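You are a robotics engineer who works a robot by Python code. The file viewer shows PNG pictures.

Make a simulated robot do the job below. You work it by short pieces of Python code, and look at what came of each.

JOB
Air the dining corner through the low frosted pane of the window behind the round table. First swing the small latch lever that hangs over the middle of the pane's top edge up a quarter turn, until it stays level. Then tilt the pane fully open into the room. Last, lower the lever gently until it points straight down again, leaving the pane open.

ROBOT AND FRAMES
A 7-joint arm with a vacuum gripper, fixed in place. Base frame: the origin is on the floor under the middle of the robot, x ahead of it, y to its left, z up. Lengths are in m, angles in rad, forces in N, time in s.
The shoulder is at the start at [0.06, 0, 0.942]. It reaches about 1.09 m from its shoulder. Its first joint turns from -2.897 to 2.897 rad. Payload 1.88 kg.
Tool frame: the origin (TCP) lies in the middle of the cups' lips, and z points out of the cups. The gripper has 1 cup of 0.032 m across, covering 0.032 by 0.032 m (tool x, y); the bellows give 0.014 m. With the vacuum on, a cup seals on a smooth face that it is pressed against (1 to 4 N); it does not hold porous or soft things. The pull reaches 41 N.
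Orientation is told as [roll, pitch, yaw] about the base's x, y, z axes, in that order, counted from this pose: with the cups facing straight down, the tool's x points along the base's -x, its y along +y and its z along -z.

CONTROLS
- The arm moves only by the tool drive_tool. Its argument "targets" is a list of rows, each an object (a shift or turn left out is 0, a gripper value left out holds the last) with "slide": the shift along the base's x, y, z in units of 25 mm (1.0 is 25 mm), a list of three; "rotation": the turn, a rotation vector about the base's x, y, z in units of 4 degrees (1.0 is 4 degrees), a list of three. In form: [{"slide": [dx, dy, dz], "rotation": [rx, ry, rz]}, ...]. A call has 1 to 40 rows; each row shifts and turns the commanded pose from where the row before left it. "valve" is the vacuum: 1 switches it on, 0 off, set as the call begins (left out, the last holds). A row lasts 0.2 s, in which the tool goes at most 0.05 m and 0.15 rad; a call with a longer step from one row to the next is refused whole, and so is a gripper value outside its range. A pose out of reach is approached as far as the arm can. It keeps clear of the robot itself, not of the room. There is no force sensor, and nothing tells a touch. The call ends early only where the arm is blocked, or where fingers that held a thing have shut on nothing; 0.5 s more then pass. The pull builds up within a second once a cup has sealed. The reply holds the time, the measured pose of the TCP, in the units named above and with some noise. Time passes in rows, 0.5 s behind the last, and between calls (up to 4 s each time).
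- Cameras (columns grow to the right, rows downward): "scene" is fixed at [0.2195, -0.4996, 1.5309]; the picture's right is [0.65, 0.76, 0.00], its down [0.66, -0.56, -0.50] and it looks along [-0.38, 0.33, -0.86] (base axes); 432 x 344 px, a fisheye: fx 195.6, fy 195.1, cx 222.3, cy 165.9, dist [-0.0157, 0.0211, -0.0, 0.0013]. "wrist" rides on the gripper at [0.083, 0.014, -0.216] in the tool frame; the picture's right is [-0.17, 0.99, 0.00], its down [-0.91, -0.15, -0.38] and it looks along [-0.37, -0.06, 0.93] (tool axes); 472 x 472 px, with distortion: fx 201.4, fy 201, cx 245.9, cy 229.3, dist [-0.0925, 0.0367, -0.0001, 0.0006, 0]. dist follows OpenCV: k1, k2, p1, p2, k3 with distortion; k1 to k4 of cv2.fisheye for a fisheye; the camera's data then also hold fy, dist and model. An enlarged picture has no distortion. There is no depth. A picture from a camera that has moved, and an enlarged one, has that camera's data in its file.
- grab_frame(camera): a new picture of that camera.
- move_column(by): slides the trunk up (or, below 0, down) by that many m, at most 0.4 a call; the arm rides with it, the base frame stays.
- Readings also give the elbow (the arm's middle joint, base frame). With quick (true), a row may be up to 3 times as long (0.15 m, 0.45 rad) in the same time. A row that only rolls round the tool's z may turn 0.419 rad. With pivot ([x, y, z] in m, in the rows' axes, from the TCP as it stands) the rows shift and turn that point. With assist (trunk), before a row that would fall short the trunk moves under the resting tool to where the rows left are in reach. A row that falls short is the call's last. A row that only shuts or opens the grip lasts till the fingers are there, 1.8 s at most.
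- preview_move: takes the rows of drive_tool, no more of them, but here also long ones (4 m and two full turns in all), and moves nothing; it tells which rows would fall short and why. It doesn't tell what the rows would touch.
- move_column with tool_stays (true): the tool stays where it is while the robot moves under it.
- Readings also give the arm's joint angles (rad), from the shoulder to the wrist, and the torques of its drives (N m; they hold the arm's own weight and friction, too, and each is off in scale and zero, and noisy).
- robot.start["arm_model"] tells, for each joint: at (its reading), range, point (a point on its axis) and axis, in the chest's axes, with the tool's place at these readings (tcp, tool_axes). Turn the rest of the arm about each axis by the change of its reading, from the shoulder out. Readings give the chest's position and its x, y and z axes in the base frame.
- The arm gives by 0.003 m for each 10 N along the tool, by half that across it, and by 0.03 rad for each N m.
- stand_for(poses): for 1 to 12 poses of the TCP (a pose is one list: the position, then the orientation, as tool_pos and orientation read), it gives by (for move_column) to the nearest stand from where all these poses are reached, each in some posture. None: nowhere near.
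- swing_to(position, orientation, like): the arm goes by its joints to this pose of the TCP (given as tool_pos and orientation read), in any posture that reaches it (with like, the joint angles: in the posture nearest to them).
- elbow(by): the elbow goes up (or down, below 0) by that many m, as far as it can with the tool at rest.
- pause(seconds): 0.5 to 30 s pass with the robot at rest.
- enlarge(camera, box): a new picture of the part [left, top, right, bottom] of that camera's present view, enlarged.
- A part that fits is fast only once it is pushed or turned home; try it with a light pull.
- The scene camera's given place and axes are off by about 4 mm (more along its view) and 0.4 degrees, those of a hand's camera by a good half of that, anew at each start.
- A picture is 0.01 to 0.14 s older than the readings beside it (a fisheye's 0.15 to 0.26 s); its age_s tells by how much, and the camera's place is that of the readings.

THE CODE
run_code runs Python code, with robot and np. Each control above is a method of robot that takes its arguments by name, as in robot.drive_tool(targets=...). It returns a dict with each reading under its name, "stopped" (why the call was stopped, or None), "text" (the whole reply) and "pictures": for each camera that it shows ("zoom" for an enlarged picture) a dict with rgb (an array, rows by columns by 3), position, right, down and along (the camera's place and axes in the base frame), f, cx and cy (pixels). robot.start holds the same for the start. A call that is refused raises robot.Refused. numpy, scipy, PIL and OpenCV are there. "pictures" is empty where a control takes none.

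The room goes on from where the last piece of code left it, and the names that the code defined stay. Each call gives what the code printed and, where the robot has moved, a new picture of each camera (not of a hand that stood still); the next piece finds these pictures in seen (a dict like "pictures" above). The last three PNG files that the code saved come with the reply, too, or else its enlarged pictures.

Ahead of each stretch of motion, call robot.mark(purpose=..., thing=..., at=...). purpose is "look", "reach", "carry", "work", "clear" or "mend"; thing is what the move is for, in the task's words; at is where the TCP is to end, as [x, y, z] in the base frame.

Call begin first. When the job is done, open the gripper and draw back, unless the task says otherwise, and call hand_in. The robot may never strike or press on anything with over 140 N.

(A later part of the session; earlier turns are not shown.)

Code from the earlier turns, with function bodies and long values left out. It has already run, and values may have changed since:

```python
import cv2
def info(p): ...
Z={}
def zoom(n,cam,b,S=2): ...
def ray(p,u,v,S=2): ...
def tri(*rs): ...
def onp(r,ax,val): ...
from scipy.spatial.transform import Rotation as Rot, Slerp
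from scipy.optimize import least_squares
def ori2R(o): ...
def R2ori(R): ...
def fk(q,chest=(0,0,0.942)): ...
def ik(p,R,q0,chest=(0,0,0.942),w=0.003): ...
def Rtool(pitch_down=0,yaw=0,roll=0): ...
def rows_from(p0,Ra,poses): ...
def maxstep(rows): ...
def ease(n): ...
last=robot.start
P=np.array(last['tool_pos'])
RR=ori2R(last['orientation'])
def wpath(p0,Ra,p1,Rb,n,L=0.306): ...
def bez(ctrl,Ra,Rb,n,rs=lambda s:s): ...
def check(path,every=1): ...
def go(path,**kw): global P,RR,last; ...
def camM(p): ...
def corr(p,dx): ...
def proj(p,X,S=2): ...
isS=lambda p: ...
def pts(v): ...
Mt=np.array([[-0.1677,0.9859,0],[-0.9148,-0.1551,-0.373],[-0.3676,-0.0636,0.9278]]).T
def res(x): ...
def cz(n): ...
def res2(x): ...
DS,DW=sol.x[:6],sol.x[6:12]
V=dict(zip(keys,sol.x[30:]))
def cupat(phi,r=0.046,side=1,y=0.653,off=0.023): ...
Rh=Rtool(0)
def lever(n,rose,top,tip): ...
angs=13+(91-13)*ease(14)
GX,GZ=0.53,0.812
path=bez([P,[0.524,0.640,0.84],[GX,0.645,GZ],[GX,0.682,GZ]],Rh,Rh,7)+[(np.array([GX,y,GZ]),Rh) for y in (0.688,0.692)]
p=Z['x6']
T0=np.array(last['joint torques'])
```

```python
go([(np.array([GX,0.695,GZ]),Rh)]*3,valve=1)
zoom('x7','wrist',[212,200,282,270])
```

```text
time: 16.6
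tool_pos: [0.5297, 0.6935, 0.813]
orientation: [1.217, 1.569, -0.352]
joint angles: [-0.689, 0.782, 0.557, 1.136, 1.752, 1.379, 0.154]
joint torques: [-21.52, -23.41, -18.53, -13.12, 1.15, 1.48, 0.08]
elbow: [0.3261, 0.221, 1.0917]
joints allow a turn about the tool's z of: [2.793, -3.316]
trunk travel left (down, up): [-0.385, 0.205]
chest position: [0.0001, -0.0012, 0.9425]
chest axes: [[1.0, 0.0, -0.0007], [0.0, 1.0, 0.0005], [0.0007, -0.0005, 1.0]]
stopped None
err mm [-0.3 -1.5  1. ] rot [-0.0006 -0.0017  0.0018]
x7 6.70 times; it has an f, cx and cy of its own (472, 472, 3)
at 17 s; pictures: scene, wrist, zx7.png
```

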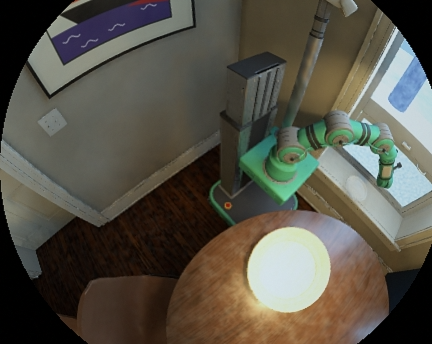

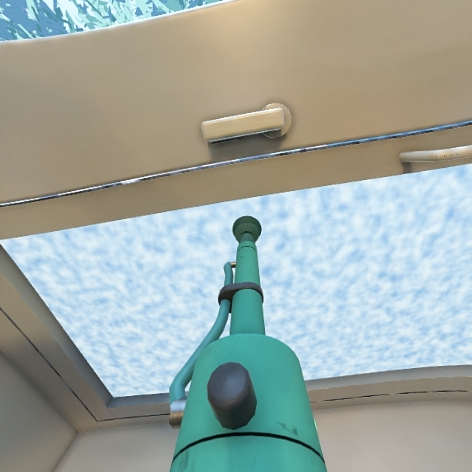

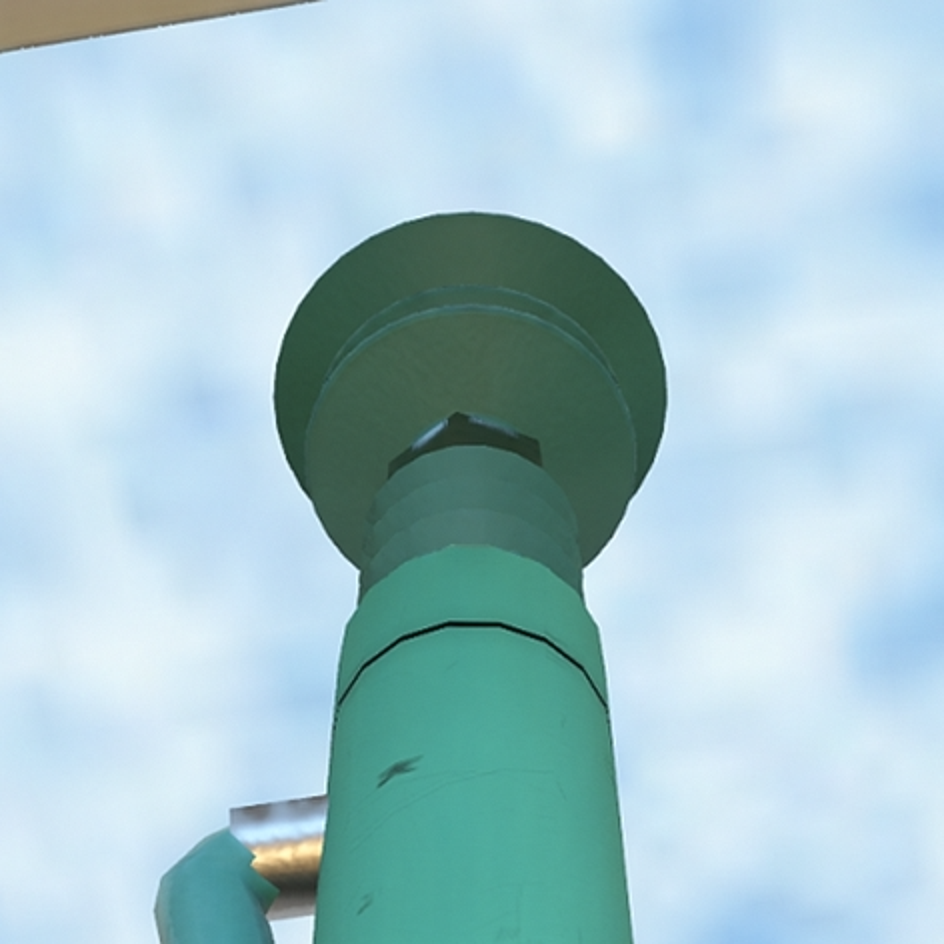

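```python
def jac(q):
    q=np.array(q,float);p0,Ra,_=fk(q);J=np.zeros((6,7))
    for i in range(7):
        dq=q.copy();dq[i]+=1e-5;p1,Rb,_=fk(dq);J[:3,i]=(p1-p0)/1e-5;J[3:,i]=Rot.from_matrix(Rb@Ra.T).as_rotvec()/1e-5
    return J
J=jac(last['joint angles']);dT=np.array(last['joint torques'])-T0
F=np.linalg.lstsq(J[:3].T,dT,rcond=None)[0];print('force by arm',F,'resid',dT-J[:3].T@F)
print(fk([-0.684, 0.777, 0.56, 1.141, 1.747, 1.388, 0.148])[0],fk(last['joint angles'])[0])
r=robot.grab_frame(camera='wrist');print(r['text'],[k for k in r])
print(Z['x6']['position'],Z['x7']['position'])
```

```text
force by arm [-1.7088 43.0163  0.5498] resid [-0.1734 -0.2803  1.1182 -0.4916  1.0084  0.5445 -0.    ]
[0.5306 0.6893 0.8154] [0.5299 0.6926 0.814 ]
taken ['stopped', 'text', 'taken', 'pictures']
[0.545  0.4755 0.8961] [0.5448 0.4777 0.8968]
at 17 s; pictures: none, as the robot has not moved
```

```python
H=np.array([GX,0.673,0.483]);g0=np.array([GX,0.691,GZ])
def pane(th,H=None,g0_=None):
    H=globals()['H'] if H is None else H
    Rx=Rot.from_euler('x',th,degrees=True).as_matrix();return H+Rx@(g0-H),Rx@Rh
robot.mark(purpose='work',thing='low frosted pane',at=list(map(float,pane(30)[0])))
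go([pane(t) for t in (0.5,1.5,3,5,7,8.8,10)])
LOG=[(10,last)]
def force():
    J=jac(last['joint angles']);dT=np.array(last['joint torques'])-T0
    F=np.linalg.lstsq(J[:3].T,dT,rcond=None)[0];print('force by arm',F,'tool',RR.T@F,'resid',(dT-J[:3].T@F).round(1))
force()
zoom('x8','wrist',[212,200,282,270])
zoom('e8','scene',[385,150,432,225])
zoom('p8','wrist',[0,0,472,472])
```

```text
time: 18.4
tool_pos: [0.5294, 0.6402, 0.8141]
orientation: [3.136, 1.401, 1.567]
joint angles: [-0.623, 0.791, 0.658, 1.133, 1.679, 1.691, -0.063]
joint torques: [-12.52, -24.37, -17.01, -9.69, 0.44, 1.66, 0.13]
elbow: [0.3376, 0.1999, 1.0647]
joints allow a turn about the tool's z of: [3.142, -3.142]
trunk travel left (down, up): [-0.385, 0.205]
chest position: [0.0001, -0.0005, 0.942]
chest axes: [[1.0, 0.0002, -0.0009], [-0.0002, 1.0, -0.0007], [0.0009, 0.0007, 1.0]]
stopped None
err mm [-0.6     6.6037  3.9726] rot [-0.0047 -0.0009  0.0017]
force by arm [-4.1418 20.5982  5.0958] tool [ 1.4415 -4.1418 21.1701] resid [-0.2 -0.1  0.7 -0.2  0.9  0.6  0. ]
x8 6.70 times; it has an f, cx and cy of its own (472, 472, 3)
e8 2.83 times; it has an f, cx and cy of its own (432, 432, 3)
p8 0.94 times; it has an f, cx and cy of its own (472, 472, 3)
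at 18 s; pictures: scene, wrist, zx8.png, ze8.png, zp8.png
```

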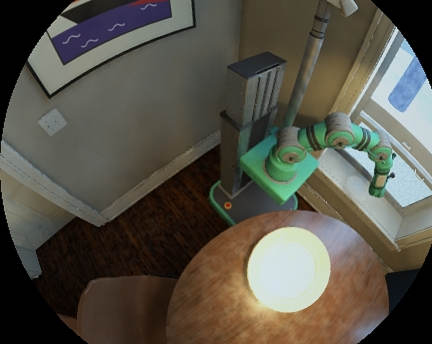

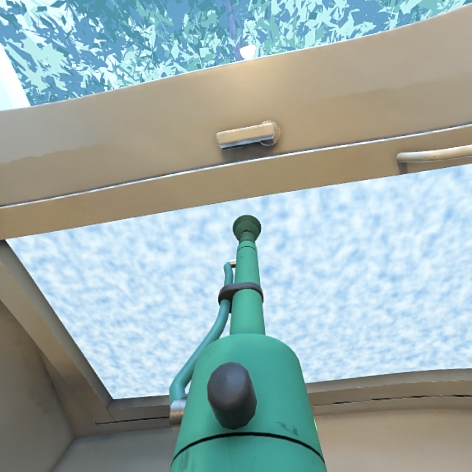

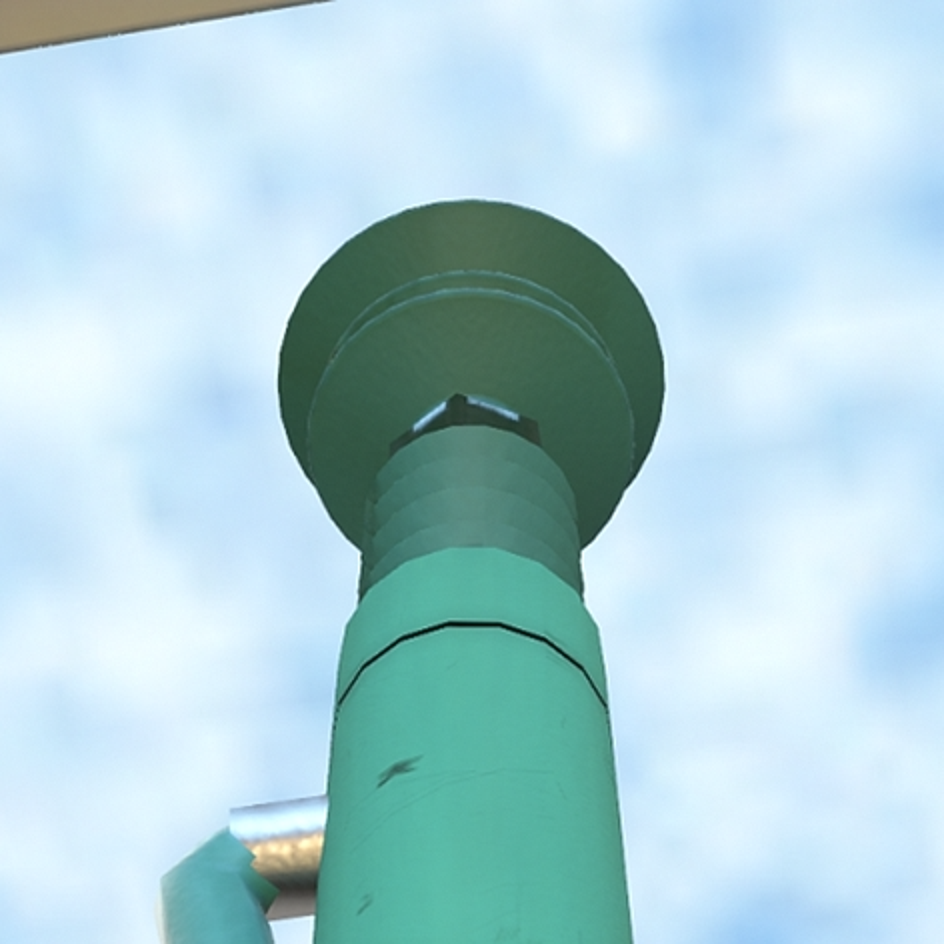

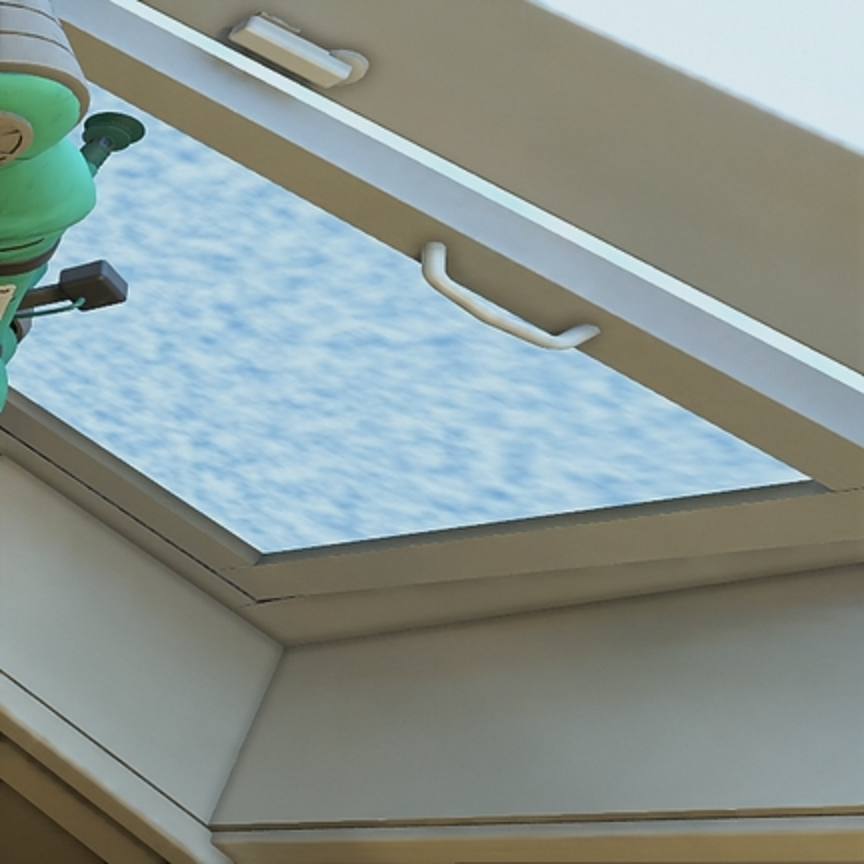

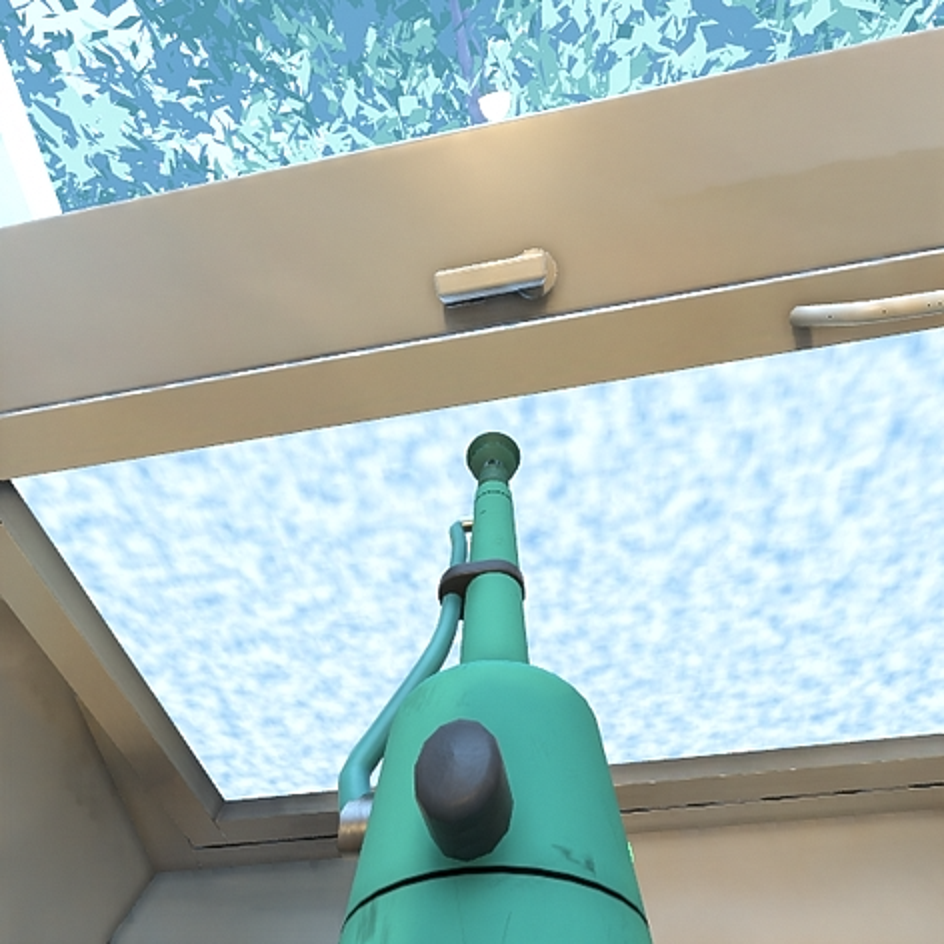

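```python
E6,E8=cz('e6'),cz('e8')
pr=[((463,203),(434,249),V['Y']),((616,282),(593,331),V['Y']),((261,551),(262,554),V['Y']+.0155),((255,602),(256,602),V['Y']),((851,438),(830,491),V['Y'])]
X0=[onp(ray(E6,*a_),1,y) for a_,b_,y in pr]
def rr(x):
    Hh=np.array([0,x[1],x[2]]);Rx=Rot.from_euler('x',x[0],degrees=True).as_matrix()
    return np.concatenate([proj(E8,Hh+Rx@(X-Hh))-b_ for X,(a_,b_,y) in zip(X0,pr)]+[[(x[1]-.673)/.02,(x[2]-.483)/.01]])
s_=least_squares(rr,[9,.673,.483]);print(s_.x,s_.fun.round(1),np.sqrt(np.diag(np.linalg.inv(s_.jac.T@s_.jac))))
for p_ in ([0.5309, 0.6911, 0.8126],last['tool_pos']):
    d_=np.array(p_)-H;print(np.hypot(d_[1],d_[2]),np.degrees(np.arctan2(-d_[1],d_[2])))
check([pane(t) for t in range(12,47,2)],every=3)
```

```text
[8.0864 0.6722 0.485 ] [ 2.3 -0.1 -1.9  0.7 -0.4 -0.1 -0.9 -0.5  0.6  0.1 -0.   0.2] [0.1328 0.0022 0.0051]
0.3300966070713239 -3.1432433964178883
0.3327206786480216 5.657474869181062
[0.53  0.622 0.809] cam [0.544 0.394 0.845] el [0.34 0.19 1.06] w [0.53 0.32 0.74] [-0.6   0.81  0.69  1.12  1.65  1.77 -0.12] 0.0
[0.53  0.588 0.801] cam [0.544 0.357 0.814] el [0.35 0.18 1.03] w [0.53 0.3  0.71] [-0.57  0.85  0.75  1.07  1.56  1.97 -0.25] 0.0
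[0.53  0.556 0.791] cam [0.544 0.325 0.779] el [0.36 0.17 1.  ] w [0.53 0.28 0.67] [-0.53  0.91  0.81  0.98  1.46  2.16 -0.37] 0.0
[0.53  0.524 0.777] cam [0.544 0.296 0.741] el [0.36 0.17 0.96] w [0.53 0.26 0.62] [-0.51  0.99  0.87  0.86  1.35  2.36 -0.5 ] 0.0
[0.53  0.494 0.76 ] cam [0.544 0.271 0.7  ] el [0.36 0.16 0.91] w [0.53 0.25 0.58] [-0.49  1.09  0.94  0.69  1.22  2.56 -0.63] 0.0
[0.53  0.466 0.74 ] cam [0.544 0.25  0.657] el [0.34 0.14 0.86] w [0.53 0.24 0.53] [-0.47  1.22  1.    0.45  1.11  2.75 -0.73] 0.0
[0.53  0.449 0.724] cam [0.544 0.239 0.627] el [0.33 0.14 0.82] w [0.53 0.24 0.5 ] [-0.47  1.34  1.03  0.26  1.06  2.86 -0.77] 0.0
(np.float64(0.011500857765564601), np.float64(0.034906585039886806))
every row is in reach
at 18 s; pictures: scene, wrist
```

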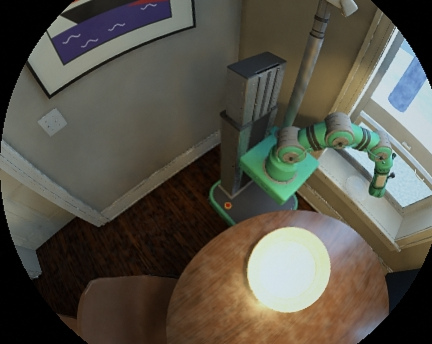

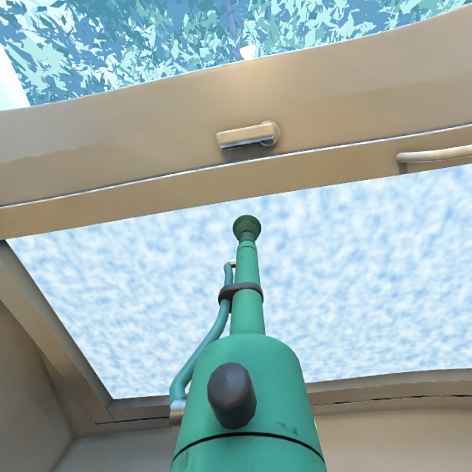

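```python
def go_q(path,**kw):
    global P,RR,last
    last=robot.drive_tool(targets=rows_from(P,RR,path),**kw);P,RR=path[-1]
def state():
    J=jac(last['joint angles']);dT=np.array(last['joint torques'])-T0
    F=RR.T@np.linalg.lstsq(J[:3].T,dT,rcond=None)[0];lag=RR.T@(np.array(last['tool_pos'])-P)*1000
    return F,lag
th=10
while th<22:
    go_q([pane(th+1.2),pane(th+2.4)]);th+=2.4
    F,lag=state();LOG.append((th,last));print(round(th,1),'F',F.round(1),'lag',lag.round(1),last['joint torques'],last['stopped'],last['time'])
    if last['stopped'] or F[2]<12 or lag[2]>9.5 or abs(lag[0])>6: break
zoom('x9','wrist',[212,200,282,270])
zoom('e9','scene',[385,150,432,225])
```

```text
12.4 F [ 0.5 -4.2 22.7] lag [ 3.2 -1.2  5. ] [-13.25, -24.53, -17.27, -9.66, 0.55, 1.6, 0.11] None 19.1
14.8 F [ 0.5 -3.2 22.2] lag [2.  0.5 6.4] [-12.27, -25.19, -17.13, -10.43, 0.64, 1.51, 0.05] None 19.9
17.2 F [-0.9 -2.9 23.4] lag [ 3.7 -0.7  7. ] [-12.77, -25.04, -17.61, -9.95, 0.76, 1.32, 0.23] None 20.8
19.6 F [-2.  -3.1 23.4] lag [ 3.2 -0.8  4.8] [-12.8, -25.06, -17.29, -9.53, 0.58, 0.65, 0.03] None 21.6
22.0 F [-4.  -0.9 23.8] lag [ 2.7 -0.2  6.7] [-12.04, -24.64, -17.34, -9.7, 0.98, 0.61, 0.05] None 22.5
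24.4 F [-5.4  0.3 25.5] lag [3.4 0.1 6.2] [-12.21, -24.95, -17.85, -10.46, 0.96, 0.63, 0.0] None 23.3
x9 6.70 times; it has an f, cx and cy of its own (472, 472, 3)
e9 2.83 times; it has an f, cx and cy of its own (432, 432, 3)
at 23 s; pictures: scene, wrist, zx9.png, ze9.png
```

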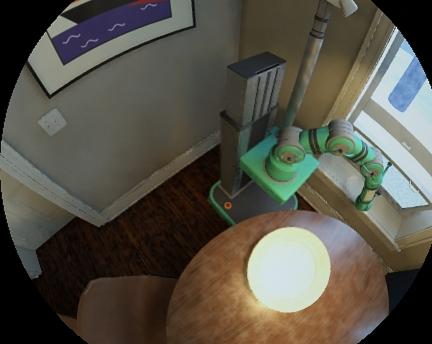

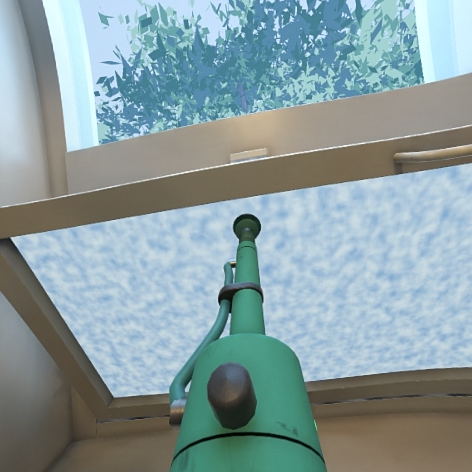

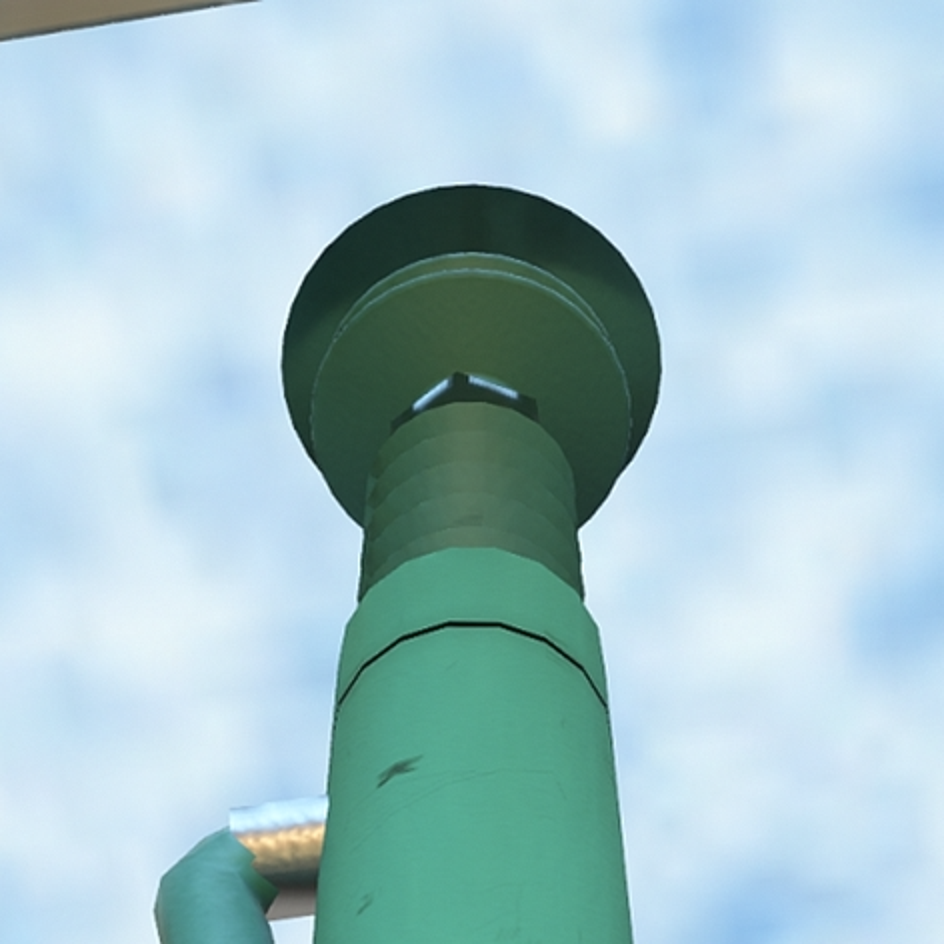

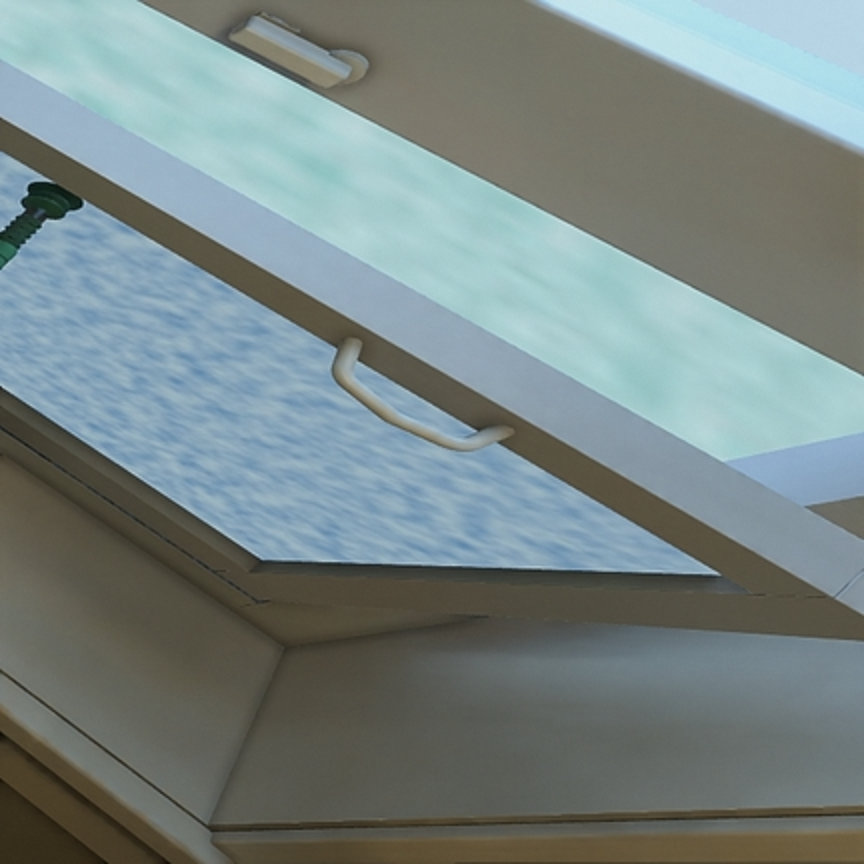

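```python
def pangle(n,pp):
    E=cz(n)
    def rr(x):
        Hh=np.array([0,x[1],x[2]]);Rx=Rot.from_euler('x',x[0],degrees=True).as_matrix()
        return np.concatenate([proj(E,Hh+Rx@(X-Hh))-b_ for X,b_ in zip(X0,pp) if b_]+[[(x[1]-.672)/.003,(x[2]-.484)/.003]])
    s_=least_squares(rr,[20,.673,.483]);print('pane',s_.x,s_.fun.round(1));return s_.x
pangle('e9',[(352,345),(508,432),(260,560),None,(751,593)])
g0=g0+[0,0,0.001]
while th<38:
    go_q([pane(th+0.9),pane(th+1.8)]);th+=1.8
    F,lag=state();LOG.append((th,last));print(round(th,1),'F',F.round(1),'lag',lag.round(1),last['joint torques'],last['stopped'],last['time'])
    if last['stopped'] or F[2]<17 or lag[2]>8.5 or abs(lag[0])>6: break
print(last['text'])
zoom('x10','wrist',[212,200,282,270])
zoom('e10','scene',[385,150,432,225])
```

```text
pane [22.4535  0.671   0.4832] [ 2.3 -1.3 -0.8 -0.   0.6  0.3 -1.6  1.1 -0.3 -0.3]
26.2 F [-0.4 -3.8 23.9] lag [ 3.  -0.4  5.6] [-12.73, -27.66, -18.6, -10.19, 0.83, 1.03, 0.12] None 24.0
28.0 F [-1.9 -3.7 23.6] lag [1.8 0.5 5.2] [-12.65, -27.0, -18.18, -9.97, 0.5, 0.71, 0.08] None 24.9
29.8 F [-2.5 -4.6 25.2] lag [ 2.8 -0.2  4.6] [-13.92, -27.54, -18.16, -10.33, 0.58, 0.81, 0.11] None 25.7
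31.6 F [-1.3 -3.2 22.3] lag [ 3.  -0.9  5.8] [-11.45, -27.68, -18.1, -10.05, 0.96, 0.88, 0.08] None 26.5
33.4 F [-2.4 -2.8 24.7] lag [3.3 0.  3.9] [-12.35, -28.43, -18.69, -10.73, 1.0, 0.86, 0.01] None 27.6
35.2 F [-2.  -4.8 24.2] lag [3.8 0.5 4.5] [-12.89, -28.75, -18.29, -9.84, 0.85, 0.37, 0.12] None 28.3
37.0 F [-5.  -4.5 24.9] lag [3.7 0.1 5.7] [-13.63, -27.98, -17.75, -9.91, 0.58, -0.16, 0.1] None 29.0
38.8 F [ 0.7 -5.6 15. ] lag [ 3.  -0.3 11.6] [-8.66, -26.16, -15.66, -8.59, 0.78, 0.62, 0.0] None 29.8
time: 29.8
tool_pos: [0.5297, 0.4874, 0.7611]
orientation: [3.133, 0.899, 1.57]
joint angles: [-0.482, 1.115, 0.956, 0.628, 1.164, 2.653, -0.684]
joint torques: [-8.66, -26.16, -15.66, -8.59, 0.78, 0.62, 0.0]
elbow: [0.3567, 0.1574, 0.9008]
joints allow a turn about the tool's z of: [3.84, -2.618]
trunk travel left (down, up): [-0.385, 0.205]
chest position: [0.0002, -0.0002, 0.9421]
chest axes: [[1.0, 0.0004, -0.0009], [-0.0004, 1.0, -0.0006], [0.0009, 0.0006, 1.0]]
x10 6.70 times; it has an f, cx and cy of its own (472, 472, 3)
e10 2.83 times; it has an f, cx and cy of its own (432, 432, 3)
at 30 s; pictures: scene, wrist, zx10.png, ze10.png
```

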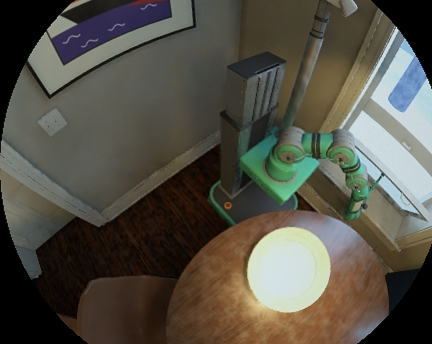

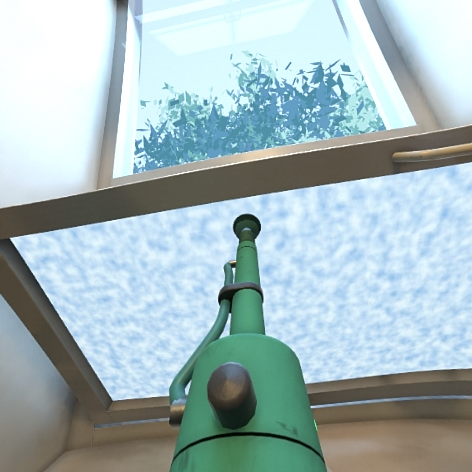

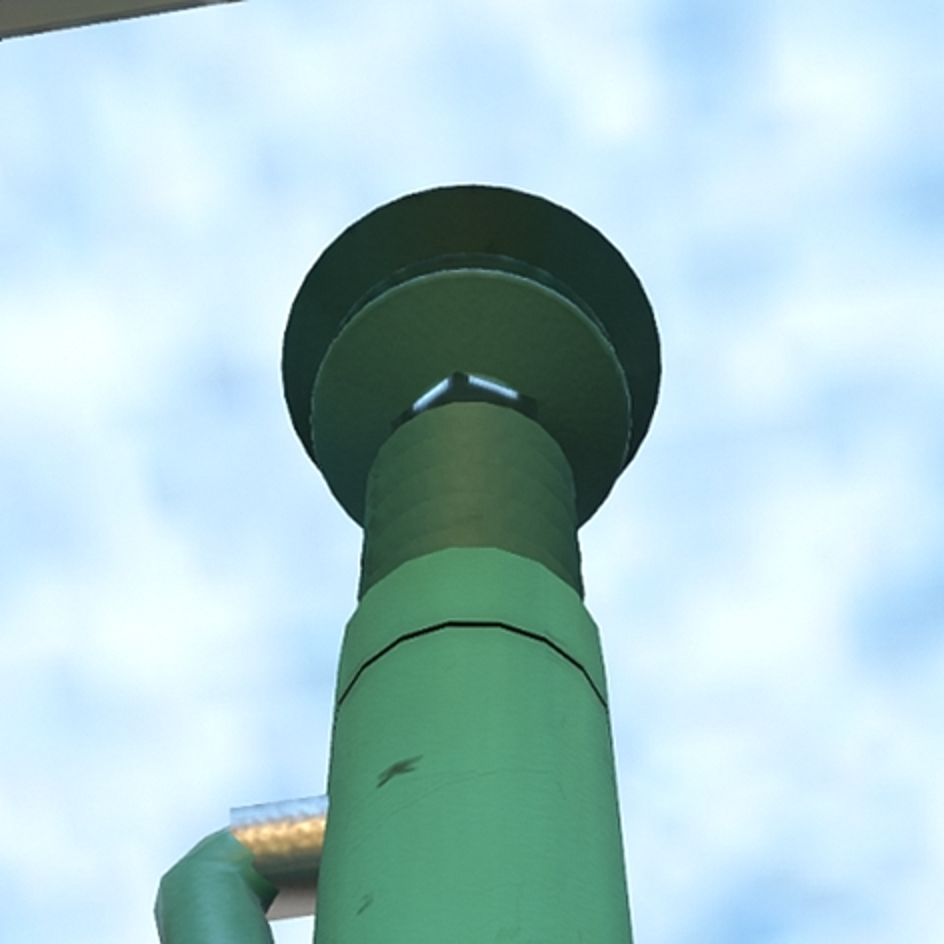

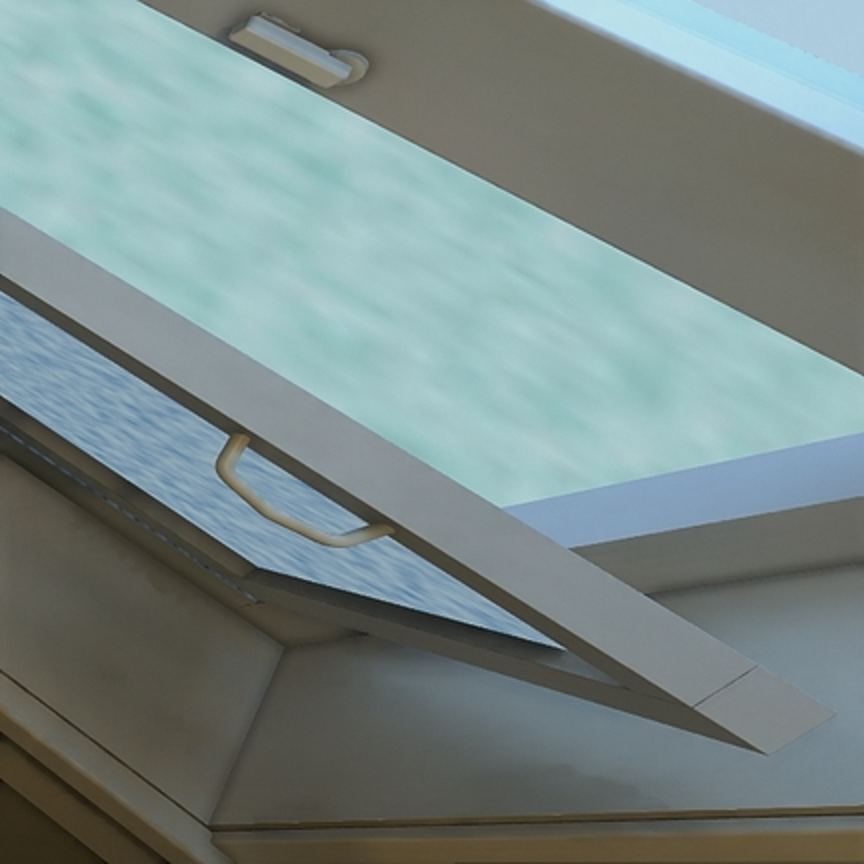

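```python
pangle('e10',[(240,440),(386,530),(257,567),None,(628,688)])
th+=0.55
go_q([pane(th)])
F,lag=state();print(round(th,1),'F',F.round(1),'lag',lag.round(1),last['joint torques'],last['tool_pos'])
zoom('e11','scene',[385,150,432,225])
def shift(n1,n2,box=(330,310,428,390)):
    A,B=[cv2.GaussianBlur(cv2.cvtColor(Z[n]['rgb'],cv2.COLOR_RGB2GRAY).astype(np.float32),(0,0),1)[box[1]:box[3],box[0]:box[2]] for n in (n1,n2)]
    cc,M=cv2.findTransformECC(A,B,np.eye(2,3,dtype=np.float32),cv2.MOTION_TRANSLATION);print('corner shift px (4.7 px per degree)',M[:,2],cc)
shift('e10','e11')
```

```text
pane [36.2684  0.6714  0.4841] [ 2.3 -1.3  1.5  0.  -0.1 -0.5 -3.   2.  -0.2  0. ]
39.3 F [ 4.1 -5.9 10. ] lag [ 2.7 -0.4 14.5] [-5.71, -25.34, -14.77, -8.02, 0.88, 0.92, 0.0] [0.5296, 0.4872, 0.7609]
e11 2.83 times; it has an f, cx and cy of its own (432, 432, 3)
corner shift px (4.7 px per degree) [0.026  0.0145] 0.9997905368696403
at 30 s; pictures: scene, wrist, ze11.png
```

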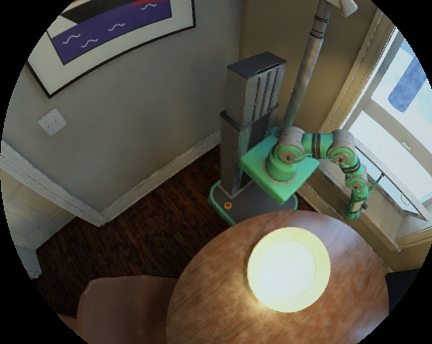

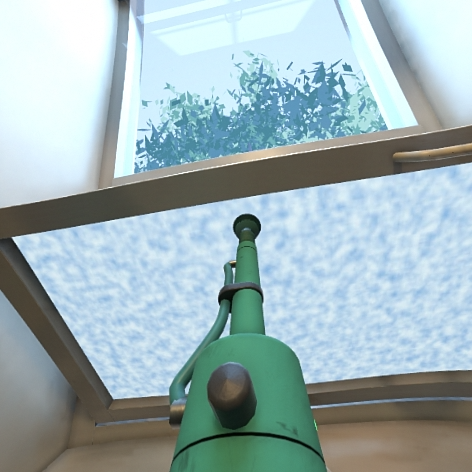

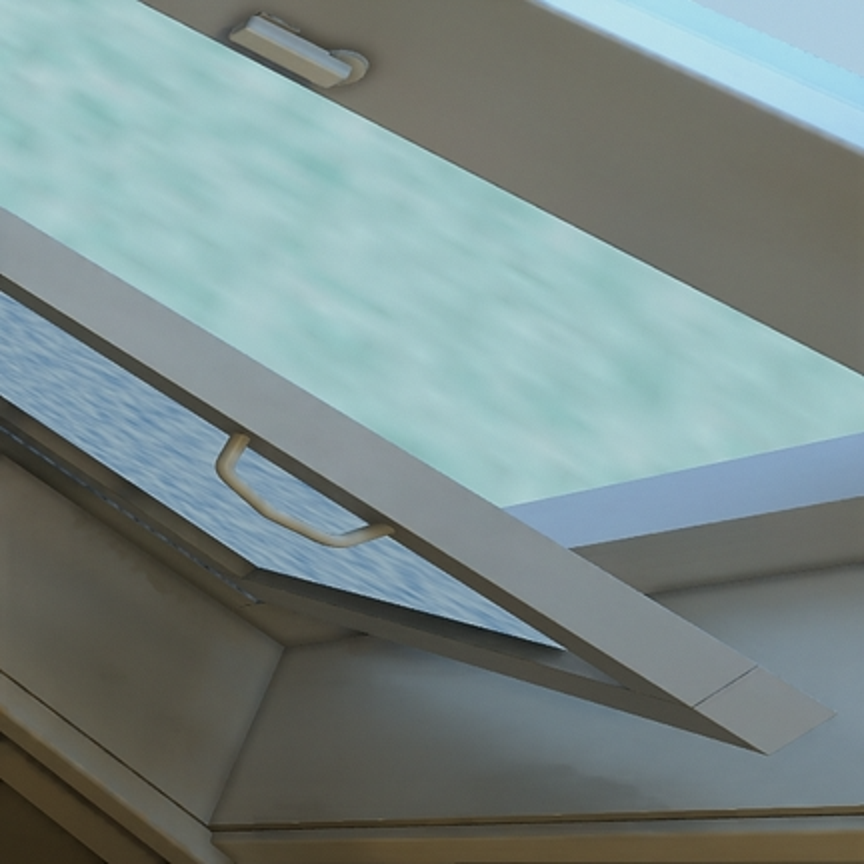

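```python
from scipy.interpolate import CubicSpline
TH=36.3;Rp=Rot.from_euler('x',TH,degrees=True).as_matrix();Hh=np.array([0,0.671,0.483])
E=cz('e11');print('top corners',onp(ray(E,768,754),0,V['xr']),onp(ray(E,836,715),0,V['xr']))
J_=cz('j');tp=np.array([onp(ray(J_,u,v),2,0.745) for u,v in [(300,266),(400,288),(520,380),(600,470),(680,640),(100,405),(62,600)]])
tc=least_squares(lambda x:np.hypot(tp[:,0]-x[0],tp[:,1]-x[1])-x[2],[.6,-.45,.5]).x;print('table',tc)
def dbox(X,lo_,hi_): return np.linalg.norm(np.maximum(0,np.maximum(np.array(lo_)-X,X-np.array(hi_))))
def dpane(X):
    L=Rp.T@(X-Hh);return min(dbox(L,[.19,0,0],[.945,.042,.404]),dbox(L,[.68,-.04,.375],[.78,0,.395]))
def dtable(X): return np.hypot(max(0,np.hypot(X[0]-tc[0],X[1]-tc[1])-tc[2]),max(0,X[2]-.755,.70-X[2]))
def clear(path):
    q=np.array(last['joint angles']);ch=np.array(last['chest position'])
    for p,R in path:
        q,er=ik(p,R,q,ch);_,_,pt=fk(q,ch)
        S=[(p-R[:,2]*d_,r_) for d_,r_ in [(.008,.017),(.03,.012),(.05,.012),(.07,.013),(.09,.014),(.11,.016),(.13,.016),(.15,.016),(.18,.032),(.21,.035),(.24,.045),(.27,.05),(.306,.06)]]+[(p+R@[.083,.014,-.225],.03)]
        S+=[(pt[4]+(pt[5]-pt[4])*t,.052) for t in np.linspace(0,1,10)]+[(pt[3],.07),(pt[2],.07)]
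        print(p.round(3),'w',pt[5].round(2),'pane %.3f table %.3f'%(min(dpane(X)-r_ for X,r_ in S),min(dtable(X)-r_ for X,r_ in S)),q.round(2),round(er,4))
ps=pane(37.3)[0]
K=np.array([[*ps,-37.3,0],[0.53,0.442,0.752,-35,-5],[0.53,0.394,0.80,-31,-16],[0.53,0.412,0.868,-26,-21],[0.527,0.50,0.925,-11,-14],[0.523,0.59,0.947,4,-3],[0.523,0.636,0.949,8,0]])
sk=np.r_[0,np.cumsum(np.linalg.norm(np.diff(K[:,:3],axis=0),axis=1))];sp=CubicSpline(sk/sk[-1],K,bc_type='natural')
path=[(x[:3],Rtool(x[3],x[4])) for x in sp(ease(20))]
clear(path);rows=rows_from(P,RR,[pane(37.3)]+path);print(maxstep(rows),robot.preview_move(targets=rows)['text'])
```

```text
top corners [0.9451 0.4363 0.8089] [0.9451 0.4651 0.8316]
table [ 0.6028 -0.4503  0.5031]
[0.53  0.475 0.753] w [0.53 0.23 0.57] pane -0.011 table 0.106 [-0.46  1.09  0.98  0.67  1.17  2.62 -0.69] 0.0
[0.53  0.46  0.751] w [0.52 0.21 0.57] pane 0.002 table 0.094 [-0.44  1.05  1.03  0.69  1.15  2.63 -0.72] 0.0
[0.53  0.442 0.752] w [0.51 0.19 0.58] pane 0.016 table 0.081 [-0.41  0.99  1.09  0.72  1.14  2.64 -0.76] 0.0
[0.53  0.424 0.76 ] w [0.49 0.17 0.59] pane 0.026 table 0.068 [-0.38  0.89  1.15  0.79  1.14  2.63 -0.8 ] 0.0
[0.53  0.407 0.775] w [0.48 0.15 0.61] pane 0.031 table 0.058 [-0.36  0.78  1.2   0.89  1.17  2.62 -0.83] 0.0
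[0.53  0.395 0.797] w [0.46 0.14 0.64] pane 0.029 table 0.052 [-0.34  0.65  1.23  1.02  1.23  2.59 -0.85] 0.0
[0.53  0.393 0.822] w [0.45 0.14 0.67] pane 0.030 table 0.052 [-0.35  0.55  1.22  1.16  1.31  2.54 -0.83] 0.0
[0.53  0.4   0.847] w [0.44 0.15 0.7 ] pane 0.035 table 0.056 [-0.37  0.46  1.17  1.3   1.41  2.46 -0.79] 0.0
[0.53  0.414 0.871] w [0.43 0.16 0.74] pane 0.045 table 0.068 [-0.4   0.4   1.1   1.42  1.52  2.35 -0.71] 0.0
[0.53  0.433 0.89 ] w [0.43 0.17 0.77] pane 0.049 table 0.080 [-0.43  0.35  1.01  1.52  1.62  2.22 -0.6 ] 0.0
[0.529 0.455 0.905] w [0.44 0.18 0.81] pane 0.054 table 0.099 [-0.45  0.32  0.93  1.59  1.7   2.06 -0.48] 0.0
[0.528 0.479 0.917] w [0.44 0.2  0.84] pane 0.064 table 0.122 [-0.47  0.29  0.85  1.63  1.75  1.9  -0.34] 0.0
[0.527 0.504 0.926] w [0.46 0.21 0.87] pane 0.072 table 0.149 [-0.49  0.28  0.77  1.64  1.77  1.74 -0.2 ] 0.0
[0.526 0.527 0.934] w [0.47 0.23 0.9 ] pane 0.081 table 0.179 [-0.51  0.28  0.7   1.63  1.76  1.59 -0.06] 0.0
[0.524 0.55  0.94 ] w [0.48 0.25 0.93] pane 0.090 table 0.209 [-0.53  0.29  0.63  1.6   1.73  1.47  0.08] 0.0
[0.523 0.571 0.945] w [0.5  0.27 0.95] pane 0.098 table 0.237 [-0.55  0.31  0.58  1.56  1.68  1.38  0.2 ] 0.0
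[0.523 0.591 0.947] w [0.51 0.29 0.97] pane 0.106 table 0.261 [-0.57  0.34  0.54  1.52  1.64  1.31  0.29] 0.0
[0.523 0.609 0.948] w [0.51 0.3  0.98] pane 0.106 table 0.281 [-0.59  0.37  0.51  1.48  1.62  1.26  0.36] 0.0
[0.523 0.624 0.949] w [0.52 0.32 0.99] pane 0.107 table 0.297 [-0.61  0.4   0.48  1.45  1.6   1.22  0.41] 0.0
[0.523 0.636 0.949] w [0.52 0.33 0.99] pane 0.109 table 0.310 [-0.62  0.42  0.46  1.42  1.58  1.2   0.46] 0.0
(np.float64(0.02744516900702413), np.float64(0.09486856954947973)) every row is in reach
at 30 s; pictures: scene, wrist
```

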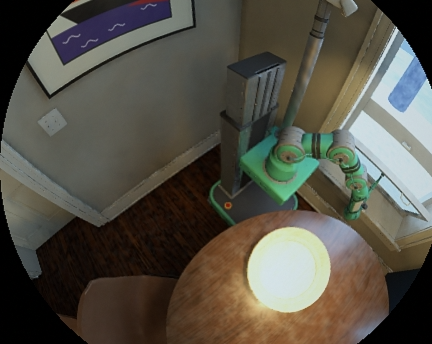

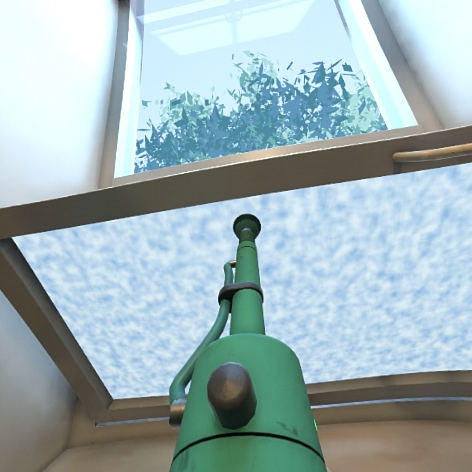

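```python
robot.mark(purpose='clear',thing='low frosted pane',at=list(map(float,ps)))
go_q([pane(37.5)])
go_q([pane(37.5)],valve=0)
F,lag=state();print('F',F.round(1),'lag',lag.round(1),last['joint torques'])
if abs(F[2])<8 and lag[2]<3:
    robot.mark(purpose='reach',thing='latch lever',at=[0.523,0.636,0.949])
    go(path)
zoom('e12','scene',[385,150,432,225]);shift('e11','e12')
zoom('w12','wrist',[215,190,315,290])
```

```text
F [ 1.3 -3.7 -4.5] lag [-0.9  0.7 -0.4] [0.08, -17.5, -9.49, -4.03, 0.33, 0.54, 0.05]
time: 36.7
tool_pos: [0.5248, 0.6364, 0.9488]
orientation: [-0.011, 1.438, -1.585]
joint angles: [-0.623, 0.431, 0.44, 1.438, 1.59, 1.204, 0.447]
joint torques: [0.72, -16.9, -11.91, -6.11, 0.58, 0.9, -0.03]
elbow: [0.2725, 0.1497, 1.2208]
joints allow a turn about the tool's z of: [2.618, -3.665]
trunk travel left (down, up): [-0.385, 0.205]
chest position: [0.0016, 0.0007, 0.9418]
chest axes: [[1.0, -0.0001, -0.0006], [0.0001, 1.0, -0.0011], [0.0006, 0.0011, 1.0]]
stopped None
err mm [ 1.8  0.4 -0.2] rot [ 0.0068  0.0014 -0.0033]
e12 2.83 times; it has an f, cx and cy of its own (432, 432, 3)
corner shift px (4.7 px per degree) [ 0.0017 -0.014 ] 0.9997761305161852
w12 4.64 times; it has an f, cx and cy of its own (472, 472, 3)
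at 37 s; pictures: scene, wrist, ze12.png, zw12.png
```

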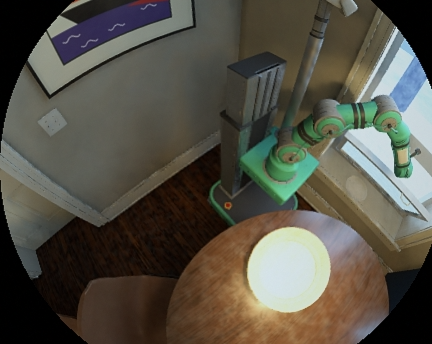

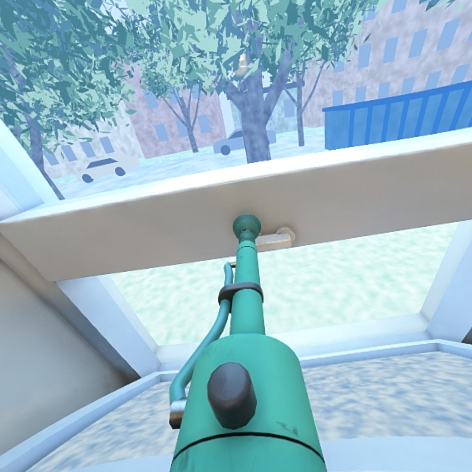

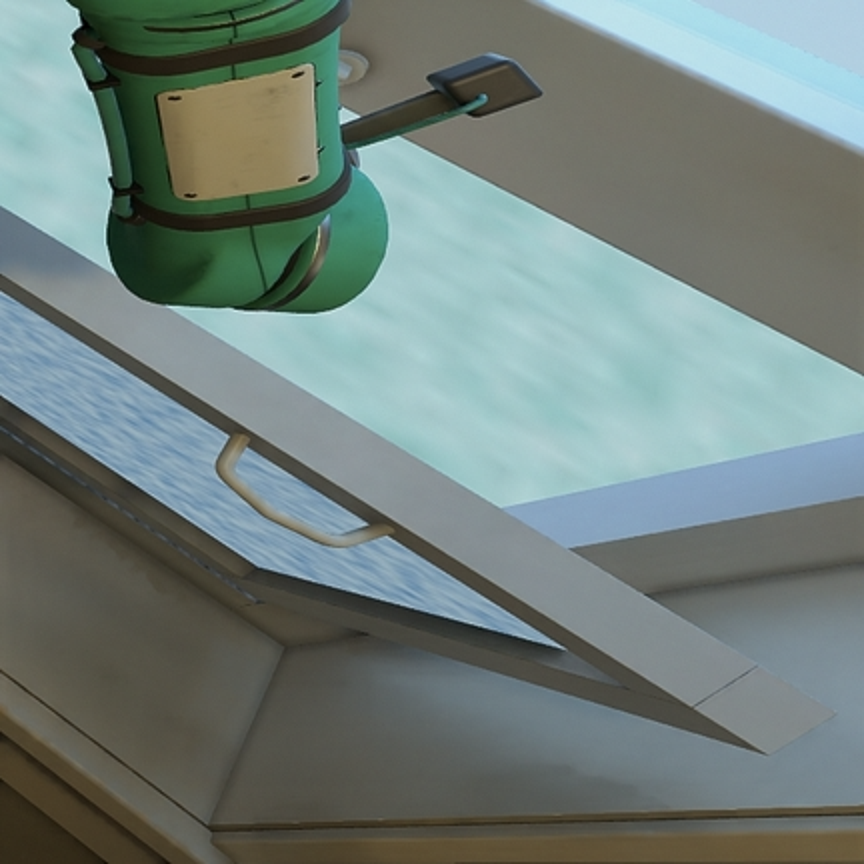

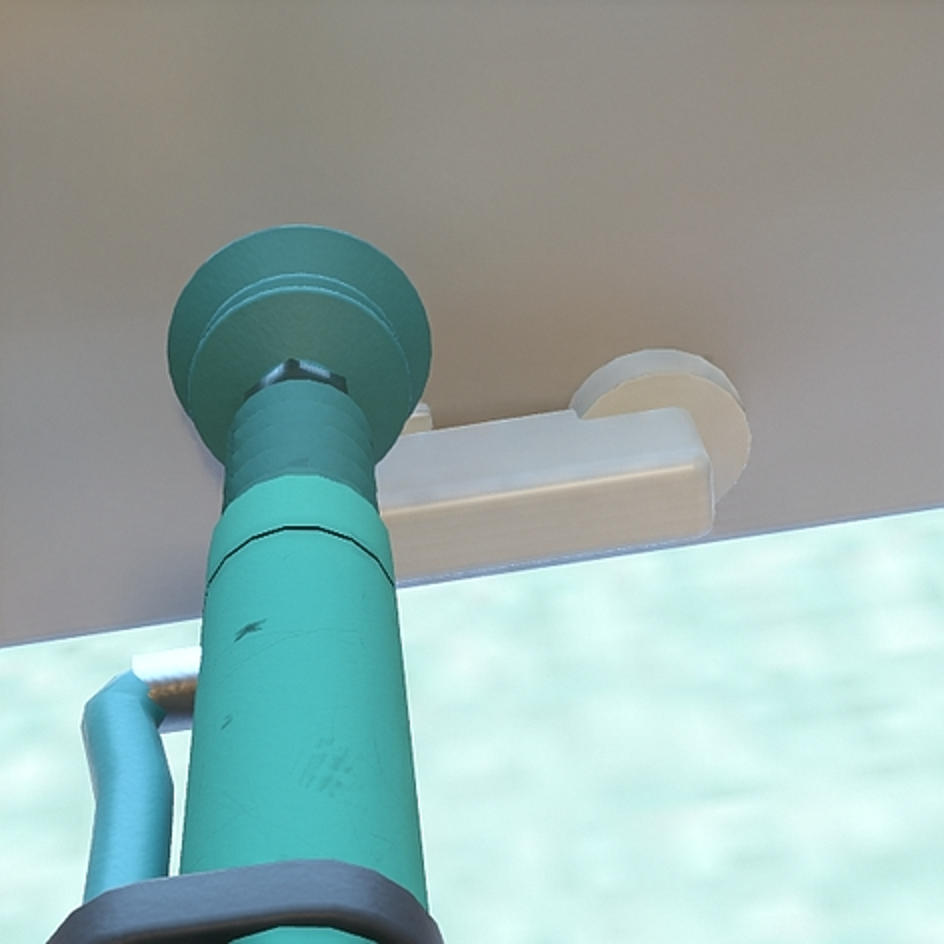

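```python
print(onp(ray(cz('w12'),660,460),1,0.6555))
R8=Rtool(8)
robot.mark(purpose='work',thing='latch lever',at=list(map(float,cupat(0,side=-1,y=0.6525))))
path=[(np.array([0.523,0.645,0.9475]),R8),(np.array([0.523,0.651,0.944]),R8),(np.array([0.523,0.6525,0.939]),R8)]+[(cupat(a_,side=-1,y=0.6525),R8) for a_ in 90-87*ease(20)]
go(path)
zoom('w13','wrist',[220,165,305,250])
```

```text
[0.5695 0.6555 0.9117]
time: 41.9
tool_pos: [0.5424, 0.6532, 0.8706]
orientation: [-0.008, 1.433, -1.581]
joint angles: [-0.627, 0.599, 0.471, 1.321, 1.625, 1.236, 0.347]
joint torques: [1.6, -17.79, -12.4, -6.39, 0.46, 0.92, 0.06]
elbow: [0.3105, 0.1774, 1.166]
joints allow a turn about the tool's z of: [2.618, -3.84]
trunk travel left (down, up): [-0.385, 0.205]
chest position: [0.0016, 0.0008, 0.9418]
chest axes: [[1.0, 0.0, -0.0006], [0.0, 1.0, -0.0011], [0.0006, 0.0011, 1.0]]
stopped None
err mm [-1.2241  0.7     0.3332] rot [ 0.0018  0.0011 -0.0023]
w13 5.47 times; it has an f, cx and cy of its own (472, 472, 3)
at 42 s; pictures: scene, wrist, zw13.png
```

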